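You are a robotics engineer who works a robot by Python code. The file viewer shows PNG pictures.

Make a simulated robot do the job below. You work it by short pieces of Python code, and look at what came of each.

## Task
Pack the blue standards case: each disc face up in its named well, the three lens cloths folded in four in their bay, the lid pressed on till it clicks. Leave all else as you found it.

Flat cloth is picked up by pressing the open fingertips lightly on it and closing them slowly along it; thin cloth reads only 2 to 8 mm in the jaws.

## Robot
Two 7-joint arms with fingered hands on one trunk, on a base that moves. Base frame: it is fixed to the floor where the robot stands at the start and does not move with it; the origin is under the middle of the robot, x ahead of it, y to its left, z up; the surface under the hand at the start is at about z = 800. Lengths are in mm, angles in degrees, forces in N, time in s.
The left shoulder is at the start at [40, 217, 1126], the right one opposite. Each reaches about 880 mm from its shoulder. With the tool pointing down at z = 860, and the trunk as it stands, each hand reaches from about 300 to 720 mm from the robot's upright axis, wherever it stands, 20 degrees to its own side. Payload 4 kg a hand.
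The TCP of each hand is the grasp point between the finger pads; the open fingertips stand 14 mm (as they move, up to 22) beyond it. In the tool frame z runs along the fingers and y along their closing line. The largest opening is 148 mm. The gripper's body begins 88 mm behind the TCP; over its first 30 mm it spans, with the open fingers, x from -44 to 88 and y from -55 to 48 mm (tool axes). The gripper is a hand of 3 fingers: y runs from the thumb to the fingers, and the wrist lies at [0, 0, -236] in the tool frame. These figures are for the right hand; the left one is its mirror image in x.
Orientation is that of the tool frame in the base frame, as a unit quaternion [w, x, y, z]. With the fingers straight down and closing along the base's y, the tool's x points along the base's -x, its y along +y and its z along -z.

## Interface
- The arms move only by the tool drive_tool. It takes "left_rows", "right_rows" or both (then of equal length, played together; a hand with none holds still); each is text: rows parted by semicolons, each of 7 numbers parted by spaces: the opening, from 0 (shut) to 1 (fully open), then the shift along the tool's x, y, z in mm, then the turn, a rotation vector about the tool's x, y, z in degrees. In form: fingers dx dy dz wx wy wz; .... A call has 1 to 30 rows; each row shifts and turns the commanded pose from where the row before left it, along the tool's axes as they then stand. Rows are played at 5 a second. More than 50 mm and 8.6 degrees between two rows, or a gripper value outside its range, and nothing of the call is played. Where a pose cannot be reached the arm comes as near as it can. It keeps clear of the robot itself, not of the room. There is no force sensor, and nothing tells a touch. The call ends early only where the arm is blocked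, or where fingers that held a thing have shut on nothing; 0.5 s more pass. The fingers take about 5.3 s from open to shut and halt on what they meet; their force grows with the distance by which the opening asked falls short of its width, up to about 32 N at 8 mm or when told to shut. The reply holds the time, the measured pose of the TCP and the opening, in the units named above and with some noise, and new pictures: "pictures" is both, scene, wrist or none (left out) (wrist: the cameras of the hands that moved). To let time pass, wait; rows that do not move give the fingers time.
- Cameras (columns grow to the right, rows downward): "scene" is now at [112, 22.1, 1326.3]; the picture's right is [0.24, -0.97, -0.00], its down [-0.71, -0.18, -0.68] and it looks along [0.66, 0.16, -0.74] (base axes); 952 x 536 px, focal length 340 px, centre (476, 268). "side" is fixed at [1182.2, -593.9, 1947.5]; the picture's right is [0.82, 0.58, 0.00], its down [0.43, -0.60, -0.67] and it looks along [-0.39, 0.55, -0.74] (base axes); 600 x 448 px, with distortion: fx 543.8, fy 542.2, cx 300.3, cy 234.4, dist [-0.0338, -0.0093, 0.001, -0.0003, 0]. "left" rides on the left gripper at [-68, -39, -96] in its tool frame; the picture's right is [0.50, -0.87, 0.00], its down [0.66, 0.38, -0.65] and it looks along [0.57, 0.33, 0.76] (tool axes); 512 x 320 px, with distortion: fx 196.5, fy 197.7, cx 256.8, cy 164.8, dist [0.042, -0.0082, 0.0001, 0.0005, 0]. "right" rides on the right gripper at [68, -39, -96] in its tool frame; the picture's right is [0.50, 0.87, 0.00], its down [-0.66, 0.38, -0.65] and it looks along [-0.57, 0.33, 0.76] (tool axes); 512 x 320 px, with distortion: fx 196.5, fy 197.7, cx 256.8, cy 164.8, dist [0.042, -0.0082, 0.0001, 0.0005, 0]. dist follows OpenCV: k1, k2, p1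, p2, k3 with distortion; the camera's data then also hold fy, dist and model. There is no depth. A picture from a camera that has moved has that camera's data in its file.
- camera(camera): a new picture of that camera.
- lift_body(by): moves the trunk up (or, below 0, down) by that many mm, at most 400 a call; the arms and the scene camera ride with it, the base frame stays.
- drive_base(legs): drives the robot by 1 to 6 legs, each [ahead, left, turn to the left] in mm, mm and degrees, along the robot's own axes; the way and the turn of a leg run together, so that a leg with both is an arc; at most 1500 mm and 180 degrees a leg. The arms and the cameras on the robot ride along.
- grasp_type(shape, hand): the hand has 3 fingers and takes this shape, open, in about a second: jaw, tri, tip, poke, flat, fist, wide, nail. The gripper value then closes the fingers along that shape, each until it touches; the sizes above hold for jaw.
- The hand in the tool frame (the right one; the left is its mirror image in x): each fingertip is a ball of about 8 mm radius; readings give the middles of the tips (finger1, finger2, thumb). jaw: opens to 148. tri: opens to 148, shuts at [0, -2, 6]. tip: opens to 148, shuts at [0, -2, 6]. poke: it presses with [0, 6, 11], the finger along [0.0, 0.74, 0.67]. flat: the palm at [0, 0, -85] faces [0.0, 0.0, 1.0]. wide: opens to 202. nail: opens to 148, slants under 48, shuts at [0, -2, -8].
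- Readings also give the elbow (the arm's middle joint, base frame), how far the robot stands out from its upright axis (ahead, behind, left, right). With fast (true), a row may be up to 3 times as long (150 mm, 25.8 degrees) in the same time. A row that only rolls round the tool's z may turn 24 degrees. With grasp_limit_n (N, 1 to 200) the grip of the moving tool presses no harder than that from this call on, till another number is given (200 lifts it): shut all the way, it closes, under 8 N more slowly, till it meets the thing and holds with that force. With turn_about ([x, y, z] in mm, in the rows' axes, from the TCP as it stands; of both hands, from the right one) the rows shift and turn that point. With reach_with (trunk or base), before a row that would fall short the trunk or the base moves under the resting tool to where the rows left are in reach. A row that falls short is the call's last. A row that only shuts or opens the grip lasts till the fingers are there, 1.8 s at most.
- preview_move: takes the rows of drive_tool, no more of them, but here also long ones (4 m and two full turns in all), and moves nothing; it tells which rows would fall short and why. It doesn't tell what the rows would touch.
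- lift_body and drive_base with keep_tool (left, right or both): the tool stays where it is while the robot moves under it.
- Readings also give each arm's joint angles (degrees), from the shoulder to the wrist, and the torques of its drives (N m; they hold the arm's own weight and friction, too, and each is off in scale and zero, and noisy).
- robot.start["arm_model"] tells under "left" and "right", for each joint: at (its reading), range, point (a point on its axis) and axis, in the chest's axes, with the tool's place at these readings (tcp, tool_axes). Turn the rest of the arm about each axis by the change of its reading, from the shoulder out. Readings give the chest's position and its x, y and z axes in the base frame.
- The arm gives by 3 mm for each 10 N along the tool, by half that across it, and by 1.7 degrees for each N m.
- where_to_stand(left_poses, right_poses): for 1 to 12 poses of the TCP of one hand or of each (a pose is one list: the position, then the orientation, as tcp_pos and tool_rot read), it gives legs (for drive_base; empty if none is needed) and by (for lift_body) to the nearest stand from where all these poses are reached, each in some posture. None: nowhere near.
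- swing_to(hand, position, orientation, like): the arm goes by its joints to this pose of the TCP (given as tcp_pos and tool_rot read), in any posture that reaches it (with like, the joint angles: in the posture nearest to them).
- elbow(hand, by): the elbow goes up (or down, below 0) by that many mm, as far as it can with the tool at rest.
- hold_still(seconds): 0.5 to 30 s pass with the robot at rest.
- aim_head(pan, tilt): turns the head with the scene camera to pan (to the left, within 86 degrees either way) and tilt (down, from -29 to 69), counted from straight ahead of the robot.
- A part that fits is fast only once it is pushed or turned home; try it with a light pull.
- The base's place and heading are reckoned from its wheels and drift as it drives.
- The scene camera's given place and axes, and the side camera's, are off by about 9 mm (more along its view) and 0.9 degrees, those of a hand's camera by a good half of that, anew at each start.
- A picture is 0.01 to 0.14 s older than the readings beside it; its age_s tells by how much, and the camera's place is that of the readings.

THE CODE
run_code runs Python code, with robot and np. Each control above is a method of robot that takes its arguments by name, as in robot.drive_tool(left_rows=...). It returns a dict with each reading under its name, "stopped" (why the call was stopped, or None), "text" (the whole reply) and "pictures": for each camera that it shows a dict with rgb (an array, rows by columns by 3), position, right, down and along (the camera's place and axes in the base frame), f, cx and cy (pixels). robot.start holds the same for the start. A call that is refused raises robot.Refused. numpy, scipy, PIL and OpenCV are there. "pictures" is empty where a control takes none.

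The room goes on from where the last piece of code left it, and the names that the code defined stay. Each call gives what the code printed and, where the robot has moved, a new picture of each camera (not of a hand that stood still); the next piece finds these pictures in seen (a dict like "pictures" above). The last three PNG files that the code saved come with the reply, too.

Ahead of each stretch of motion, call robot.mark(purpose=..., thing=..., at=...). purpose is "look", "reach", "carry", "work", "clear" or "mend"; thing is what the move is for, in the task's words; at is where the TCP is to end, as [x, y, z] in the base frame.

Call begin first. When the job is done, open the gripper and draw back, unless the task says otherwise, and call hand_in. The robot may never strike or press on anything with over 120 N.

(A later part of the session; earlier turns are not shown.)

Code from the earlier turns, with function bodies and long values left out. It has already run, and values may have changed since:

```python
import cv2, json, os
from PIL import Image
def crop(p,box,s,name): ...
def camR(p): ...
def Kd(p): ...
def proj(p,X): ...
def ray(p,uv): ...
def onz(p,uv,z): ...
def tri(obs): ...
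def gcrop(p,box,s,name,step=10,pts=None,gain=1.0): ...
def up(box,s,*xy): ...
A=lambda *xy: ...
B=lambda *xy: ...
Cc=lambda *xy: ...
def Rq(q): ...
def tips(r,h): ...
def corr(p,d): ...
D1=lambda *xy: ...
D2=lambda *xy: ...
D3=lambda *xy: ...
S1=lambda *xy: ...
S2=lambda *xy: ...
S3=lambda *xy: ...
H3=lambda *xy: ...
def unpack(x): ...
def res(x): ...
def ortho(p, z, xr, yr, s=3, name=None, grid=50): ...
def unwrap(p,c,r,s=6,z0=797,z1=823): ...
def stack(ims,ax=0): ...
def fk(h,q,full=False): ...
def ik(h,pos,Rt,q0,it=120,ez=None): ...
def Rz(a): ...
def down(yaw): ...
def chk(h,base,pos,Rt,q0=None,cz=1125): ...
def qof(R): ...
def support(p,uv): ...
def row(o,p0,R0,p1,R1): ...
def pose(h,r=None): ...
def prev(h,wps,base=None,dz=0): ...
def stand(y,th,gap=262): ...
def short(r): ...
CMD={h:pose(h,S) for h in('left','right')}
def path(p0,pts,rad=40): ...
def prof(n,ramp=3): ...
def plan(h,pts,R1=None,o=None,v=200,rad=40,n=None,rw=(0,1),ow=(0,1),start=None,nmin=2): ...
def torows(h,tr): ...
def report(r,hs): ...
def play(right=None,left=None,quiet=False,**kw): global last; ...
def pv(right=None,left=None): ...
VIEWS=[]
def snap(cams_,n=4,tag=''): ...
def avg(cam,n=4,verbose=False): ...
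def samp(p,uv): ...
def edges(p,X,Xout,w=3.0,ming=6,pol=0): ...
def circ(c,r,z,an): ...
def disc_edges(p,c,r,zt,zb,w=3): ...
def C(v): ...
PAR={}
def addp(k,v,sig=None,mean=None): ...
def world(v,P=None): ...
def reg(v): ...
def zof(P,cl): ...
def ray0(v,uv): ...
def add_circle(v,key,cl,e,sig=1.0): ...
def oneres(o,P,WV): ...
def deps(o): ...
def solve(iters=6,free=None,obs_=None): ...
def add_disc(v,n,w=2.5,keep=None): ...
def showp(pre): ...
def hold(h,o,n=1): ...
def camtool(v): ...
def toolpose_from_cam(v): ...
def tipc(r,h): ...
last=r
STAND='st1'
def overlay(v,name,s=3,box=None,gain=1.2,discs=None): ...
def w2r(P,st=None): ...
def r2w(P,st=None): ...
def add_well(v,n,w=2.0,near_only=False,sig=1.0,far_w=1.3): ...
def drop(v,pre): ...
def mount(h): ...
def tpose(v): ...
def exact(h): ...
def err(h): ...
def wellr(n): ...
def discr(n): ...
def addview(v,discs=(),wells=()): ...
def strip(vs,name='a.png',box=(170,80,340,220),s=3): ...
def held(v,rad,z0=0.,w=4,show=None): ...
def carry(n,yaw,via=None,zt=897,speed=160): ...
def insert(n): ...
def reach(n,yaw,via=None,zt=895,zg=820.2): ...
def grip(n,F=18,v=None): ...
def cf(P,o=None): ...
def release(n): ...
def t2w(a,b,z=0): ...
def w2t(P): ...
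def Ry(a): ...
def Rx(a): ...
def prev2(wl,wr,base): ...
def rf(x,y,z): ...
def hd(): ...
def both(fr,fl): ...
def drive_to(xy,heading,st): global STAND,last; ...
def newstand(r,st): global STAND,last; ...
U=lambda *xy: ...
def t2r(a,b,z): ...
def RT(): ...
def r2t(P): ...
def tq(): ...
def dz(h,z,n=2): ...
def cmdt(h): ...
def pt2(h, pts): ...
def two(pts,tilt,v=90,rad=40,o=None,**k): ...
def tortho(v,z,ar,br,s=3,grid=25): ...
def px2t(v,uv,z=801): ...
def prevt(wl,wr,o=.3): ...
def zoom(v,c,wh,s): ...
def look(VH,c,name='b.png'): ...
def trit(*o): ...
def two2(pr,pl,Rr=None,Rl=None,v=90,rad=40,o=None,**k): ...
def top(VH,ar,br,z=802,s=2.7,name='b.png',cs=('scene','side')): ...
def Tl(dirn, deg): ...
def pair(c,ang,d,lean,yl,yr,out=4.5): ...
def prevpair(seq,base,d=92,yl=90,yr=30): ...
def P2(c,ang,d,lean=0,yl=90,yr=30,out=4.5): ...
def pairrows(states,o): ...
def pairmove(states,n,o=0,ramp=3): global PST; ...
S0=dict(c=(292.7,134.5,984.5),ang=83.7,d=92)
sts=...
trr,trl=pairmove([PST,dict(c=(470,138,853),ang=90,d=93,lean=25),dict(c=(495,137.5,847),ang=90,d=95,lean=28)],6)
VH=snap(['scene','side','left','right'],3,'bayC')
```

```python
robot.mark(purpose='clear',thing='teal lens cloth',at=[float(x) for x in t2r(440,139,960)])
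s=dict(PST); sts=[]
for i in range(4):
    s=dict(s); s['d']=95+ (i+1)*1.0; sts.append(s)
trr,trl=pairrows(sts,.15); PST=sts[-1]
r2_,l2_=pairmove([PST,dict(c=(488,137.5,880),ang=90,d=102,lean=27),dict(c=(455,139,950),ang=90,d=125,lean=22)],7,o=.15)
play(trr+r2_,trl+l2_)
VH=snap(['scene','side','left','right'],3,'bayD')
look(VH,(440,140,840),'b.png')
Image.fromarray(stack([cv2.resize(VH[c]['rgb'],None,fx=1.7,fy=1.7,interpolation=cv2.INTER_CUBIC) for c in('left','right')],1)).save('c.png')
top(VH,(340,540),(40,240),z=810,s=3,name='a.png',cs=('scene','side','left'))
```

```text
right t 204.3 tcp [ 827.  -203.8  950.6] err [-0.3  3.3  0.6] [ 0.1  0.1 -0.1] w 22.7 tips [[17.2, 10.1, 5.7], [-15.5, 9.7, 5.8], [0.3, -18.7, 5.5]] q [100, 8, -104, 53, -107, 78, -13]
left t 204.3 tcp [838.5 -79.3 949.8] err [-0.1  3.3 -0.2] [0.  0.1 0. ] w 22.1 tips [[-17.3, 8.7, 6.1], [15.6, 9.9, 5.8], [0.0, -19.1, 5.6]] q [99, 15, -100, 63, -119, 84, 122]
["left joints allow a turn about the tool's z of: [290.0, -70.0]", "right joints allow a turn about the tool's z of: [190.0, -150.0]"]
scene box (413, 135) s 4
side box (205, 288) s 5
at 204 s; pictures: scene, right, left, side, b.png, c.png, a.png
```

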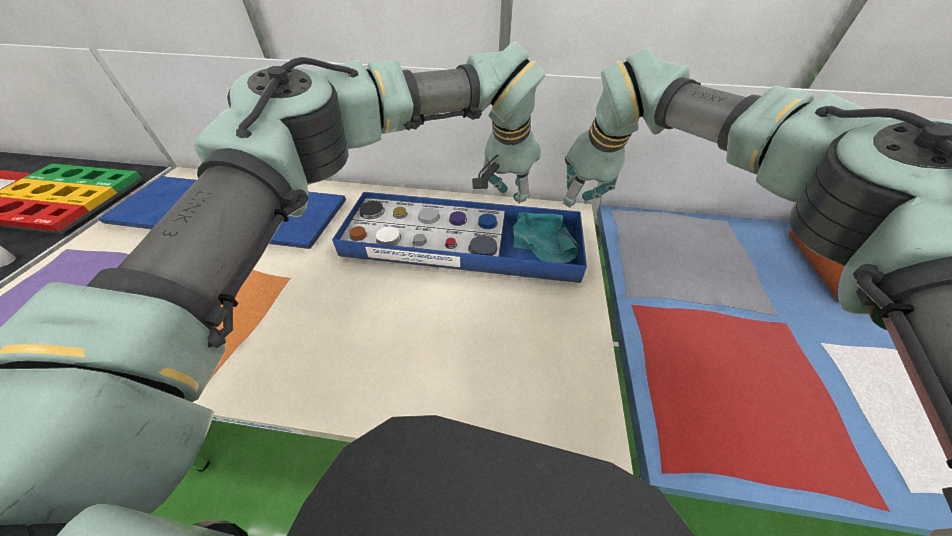

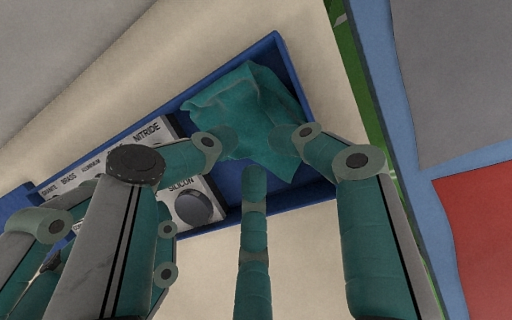

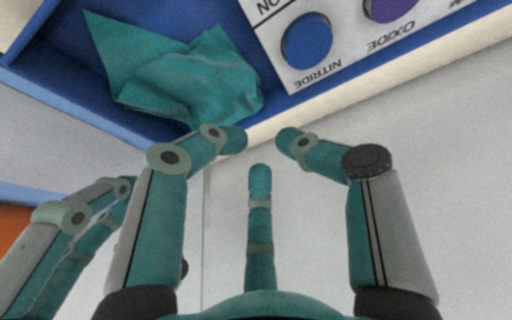

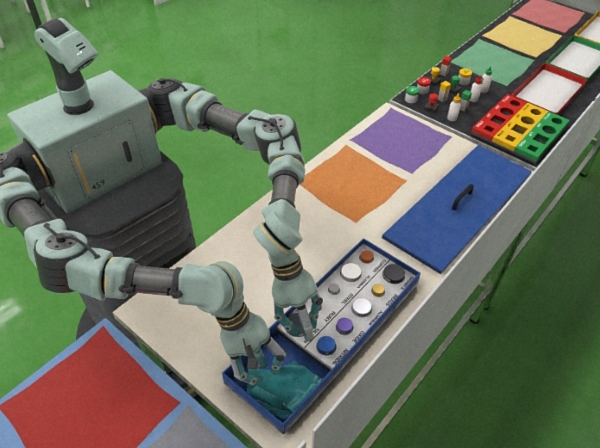

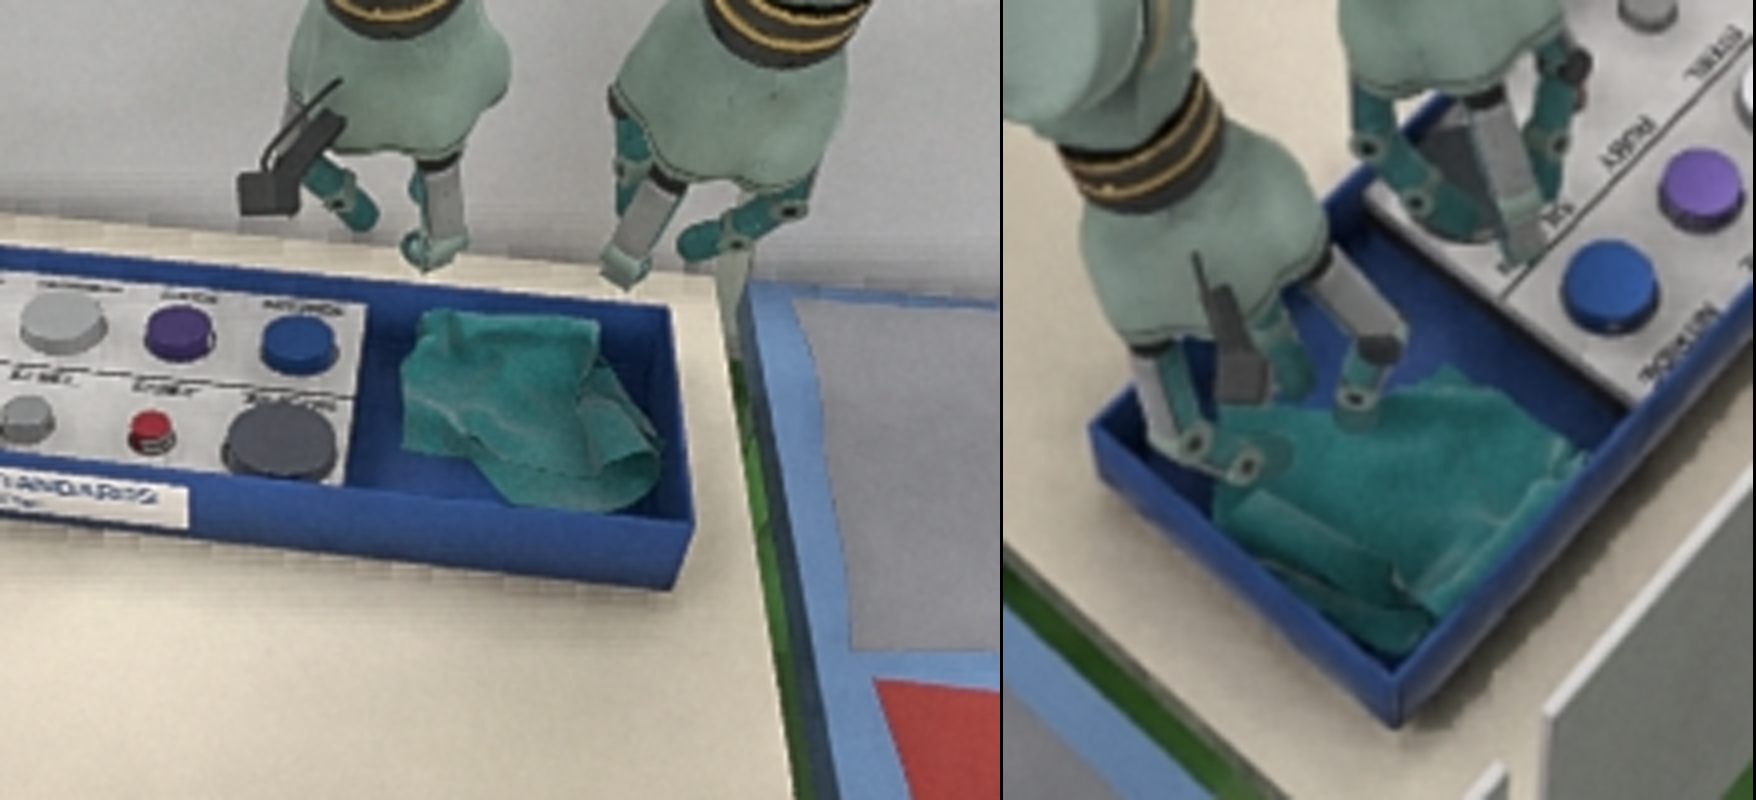

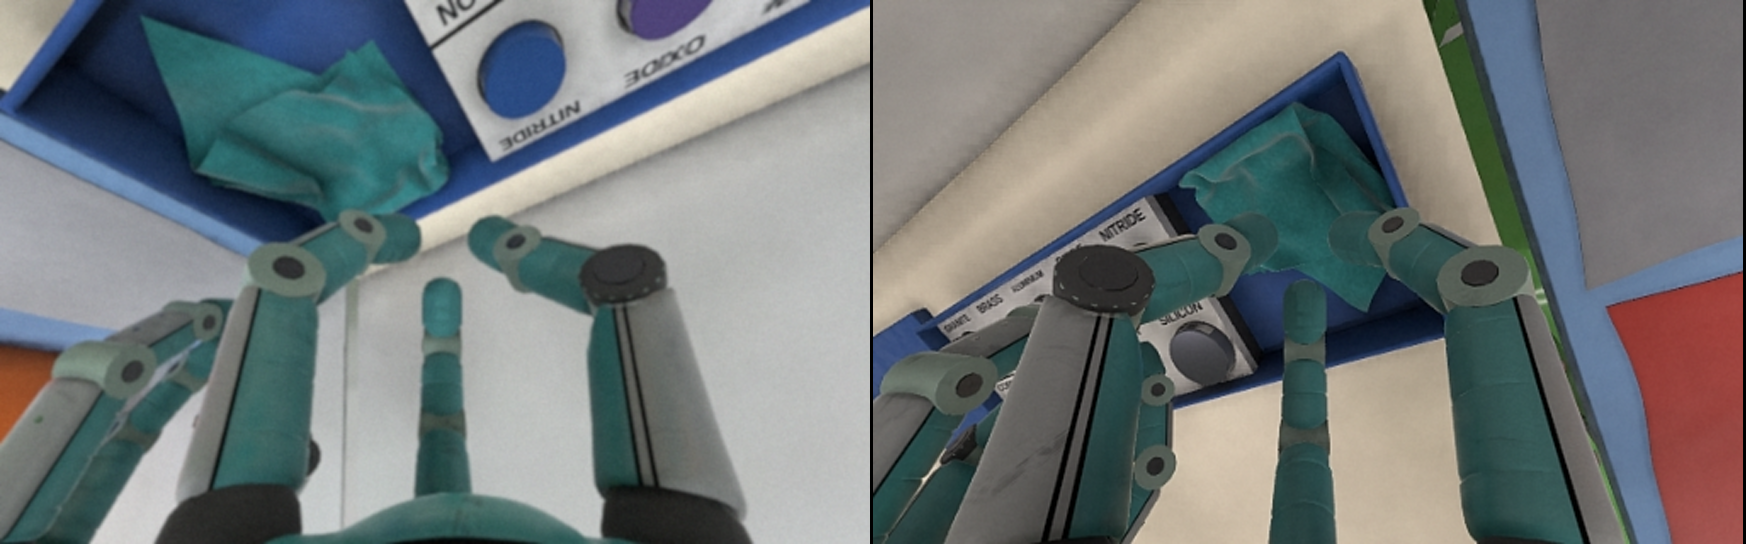

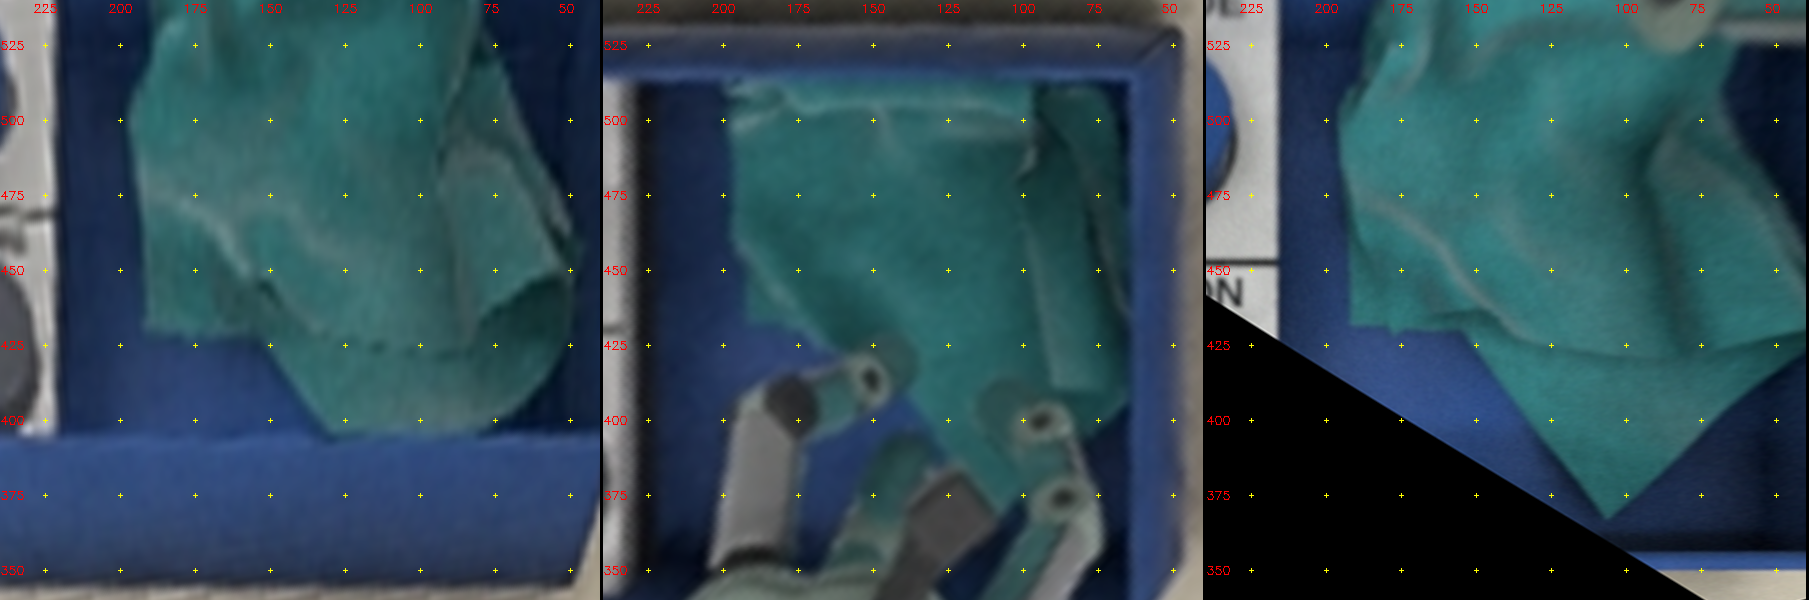

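```python
VH=snap(['scene','side','left','right'],10,'bayD2')
def enh(v,box,s,lo=None,hi=None):
    x0,y0,x1,y1=box; im=v['rgb'][y0:y1,x0:x1].astype(np.float32)
    im=cv2.resize(im,None,fx=s,fy=s,interpolation=cv2.INTER_CUBIC)
    bl=cv2.GaussianBlur(im,(0,0),s*2.5); im=im+1.2*(im-bl)
    return np.clip(im*1.45,0,255).astype(np.uint8)
Image.fromarray(enh(VH['left'],(70,0,290,150),7)).save('a.png')
Image.fromarray(stack([enh(VH['scene'],(500,200,590,275),10),enh(VH['side'],(235,350,330,430),9)],1)).save('b.png')
Image.fromarray(enh(VH['right'],(165,45,325,195),7)).save('c.png')
```

```text
at 204 s; pictures: a.png, b.png, c.png
```

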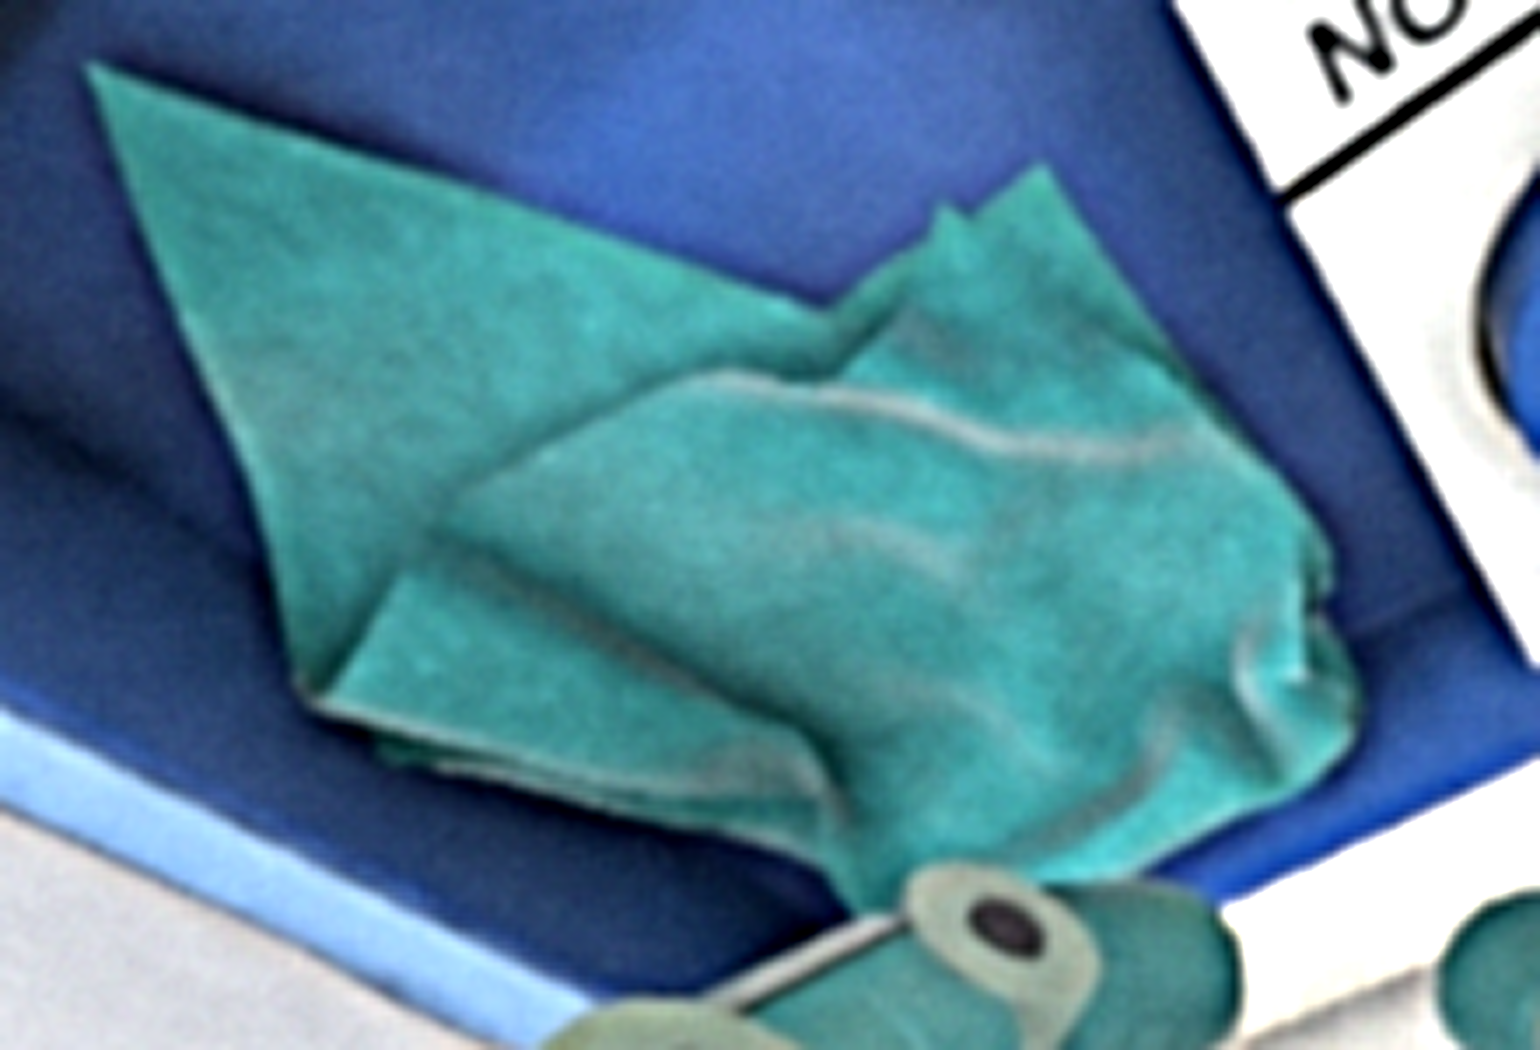

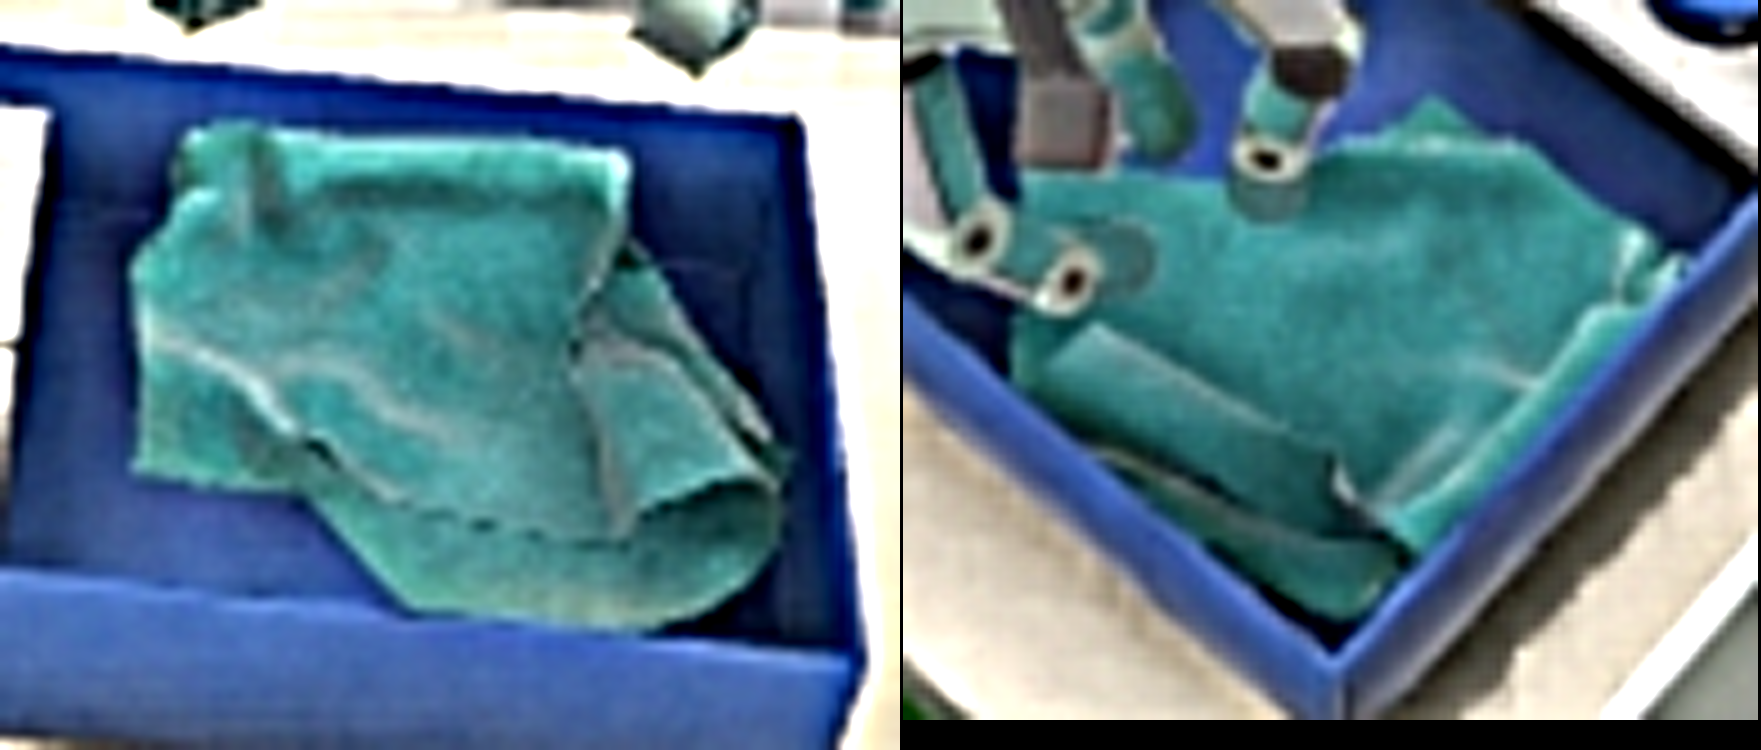

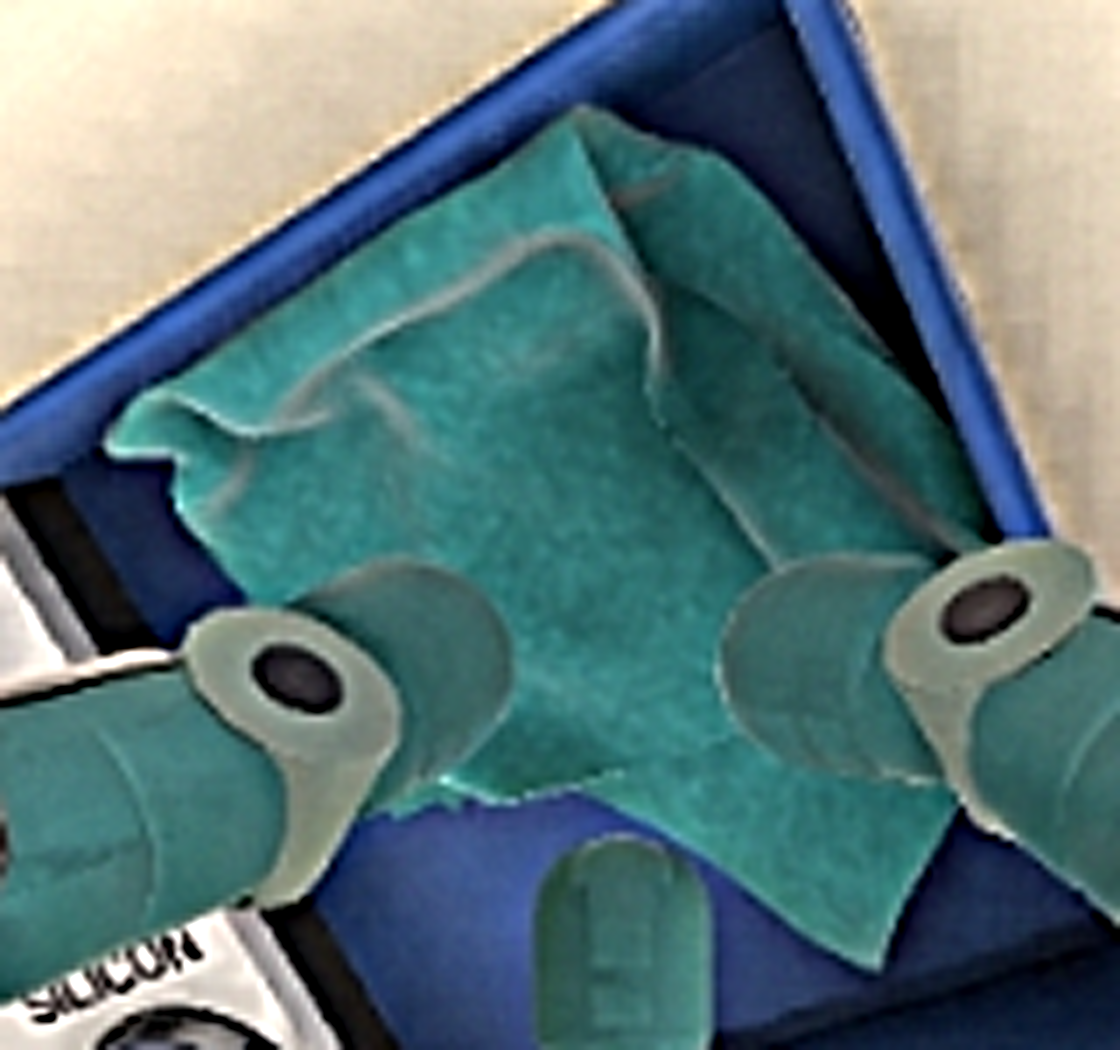

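```python
from collections import OrderedDict
T=OrderedDict()
for i,v in enumerate(VIEWS): T.setdefault(v.get('tag',''),[]).append((i,v['cam']))
for k,v in list(T.items())[-25:]: print(k,v if len(v)<8 else len(v))
```

```text
copper_pre [(66, 'right')]
copper_in [(67, 'right')]
copper_rel [(68, 'right')]
discs_done [(69, 'scene'), (70, 'side')]
st2 [(71, 'scene'), (72, 'side'), (73, 'right'), (74, 'left')]
teal_over [(75, 'right'), (76, 'left')]
teal_press [(77, 'right'), (78, 'left')]
teal_pinch [(79, 'right'), (80, 'left'), (81, 'scene')]
teal_top [(82, 'right'), (83, 'left'), (84, 'scene'), (85, 'side')]
teal_lay [(86, 'right'), (87, 'left'), (88, 'scene'), (89, 'side')]
teal_hang [(90, 'right'), (91, 'left'), (92, 'scene'), (93, 'side')]
teal_half [(94, 'right'), (95, 'left'), (96, 'scene'), (97, 'side')]
teal_lay2 [(98, 'right'), (99, 'left'), (100, 'scene'), (101, 'side')]
teal_open [(102, 'right'), (103, 'left')]
teal_strip [(104, 'right'), (105, 'left'), (106, 'scene'), (107, 'side')]
teal_mid [(108, 'right'), (109, 'left'), (110, 'scene'), (111, 'side')]
teal_mid2 [(112, 'right'), (113, 'left'), (114, 'scene'), (115, 'side')]
teal_mid3 [(116, 'right'), (117, 'left'), (118, 'scene'), (119, 'side')]
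teal_q1 [(120, 'right'), (121, 'left'), (122, 'scene'), (123, 'side')]
st3 [(124, 'scene'), (125, 'side'), (126, 'right'), (127, 'left')]
bayA [(128, 'scene'), (129, 'side'), (130, 'left'), (131, 'right')]
bayB [(132, 'scene'), (133, 'side'), (134, 'left'), (135, 'right')]
bayC [(136, 'scene'), (137, 'side'), (138, 'left'), (139, 'right')]
bayD [(140, 'scene'), (141, 'side'), (142, 'left'), (143, 'right')]
bayD2 [(144, 'scene'), (145, 'side'), (146, 'left'), (147, 'right')]
at 204 s; pictures: none, as the robot has not moved
```

```python
def big(i,box=(130,40,390,240),s=3.2):
    v=VIEWS[i]; return cv2.resize(v['rgb'][box[1]:box[3],box[0]:box[2]],None,fx=s,fy=s,interpolation=cv2.INTER_CUBIC)
Image.fromarray(stack([stack([big(109),big(113)],1),stack([big(117),big(121)],1)],0)).save('a.png')
Image.fromarray(stack([stack([big(108),big(112)],1),stack([big(116),big(120)],1)],0)).save('c.png')
for i in (106,110,114,118,122): print(i,VIEWS[i]['read']['right_tcp_pos'],VIEWS[i]['read']['left_tcp_pos'],VIEWS[i]['read']['left_grip_width'],VIEWS[i]['read']['right_grip_width'])
Image.fromarray(stack([stack([big(106,(330,200,630,450),2.8),big(114,(330,200,630,450),2.8)],1),stack([big(118,(330,200,630,450),2.8),big(122,(330,200,630,450),2.8)],1)],0)).save('b.png')
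```

```text
106 [586.6, 127.5, 884.8] [574.5, 327.9, 884.6] 50.4 50.1
110 [494.1, 237.6, 817.3] [612.1, 237.9, 816.9] 50.7 50.4
114 [505.8, 237.7, 817.4] [599.6, 237.5, 816.9] 0.0 0.0
118 [507.1, 236.9, 884.5] [599.2, 237.7, 884.3] 0.0 0.3
122 [607.1, 186.6, 985.2] [615.1, 277.9, 984.8] 0.0 0.3
at 204 s; pictures: a.png, c.png, b.png
```

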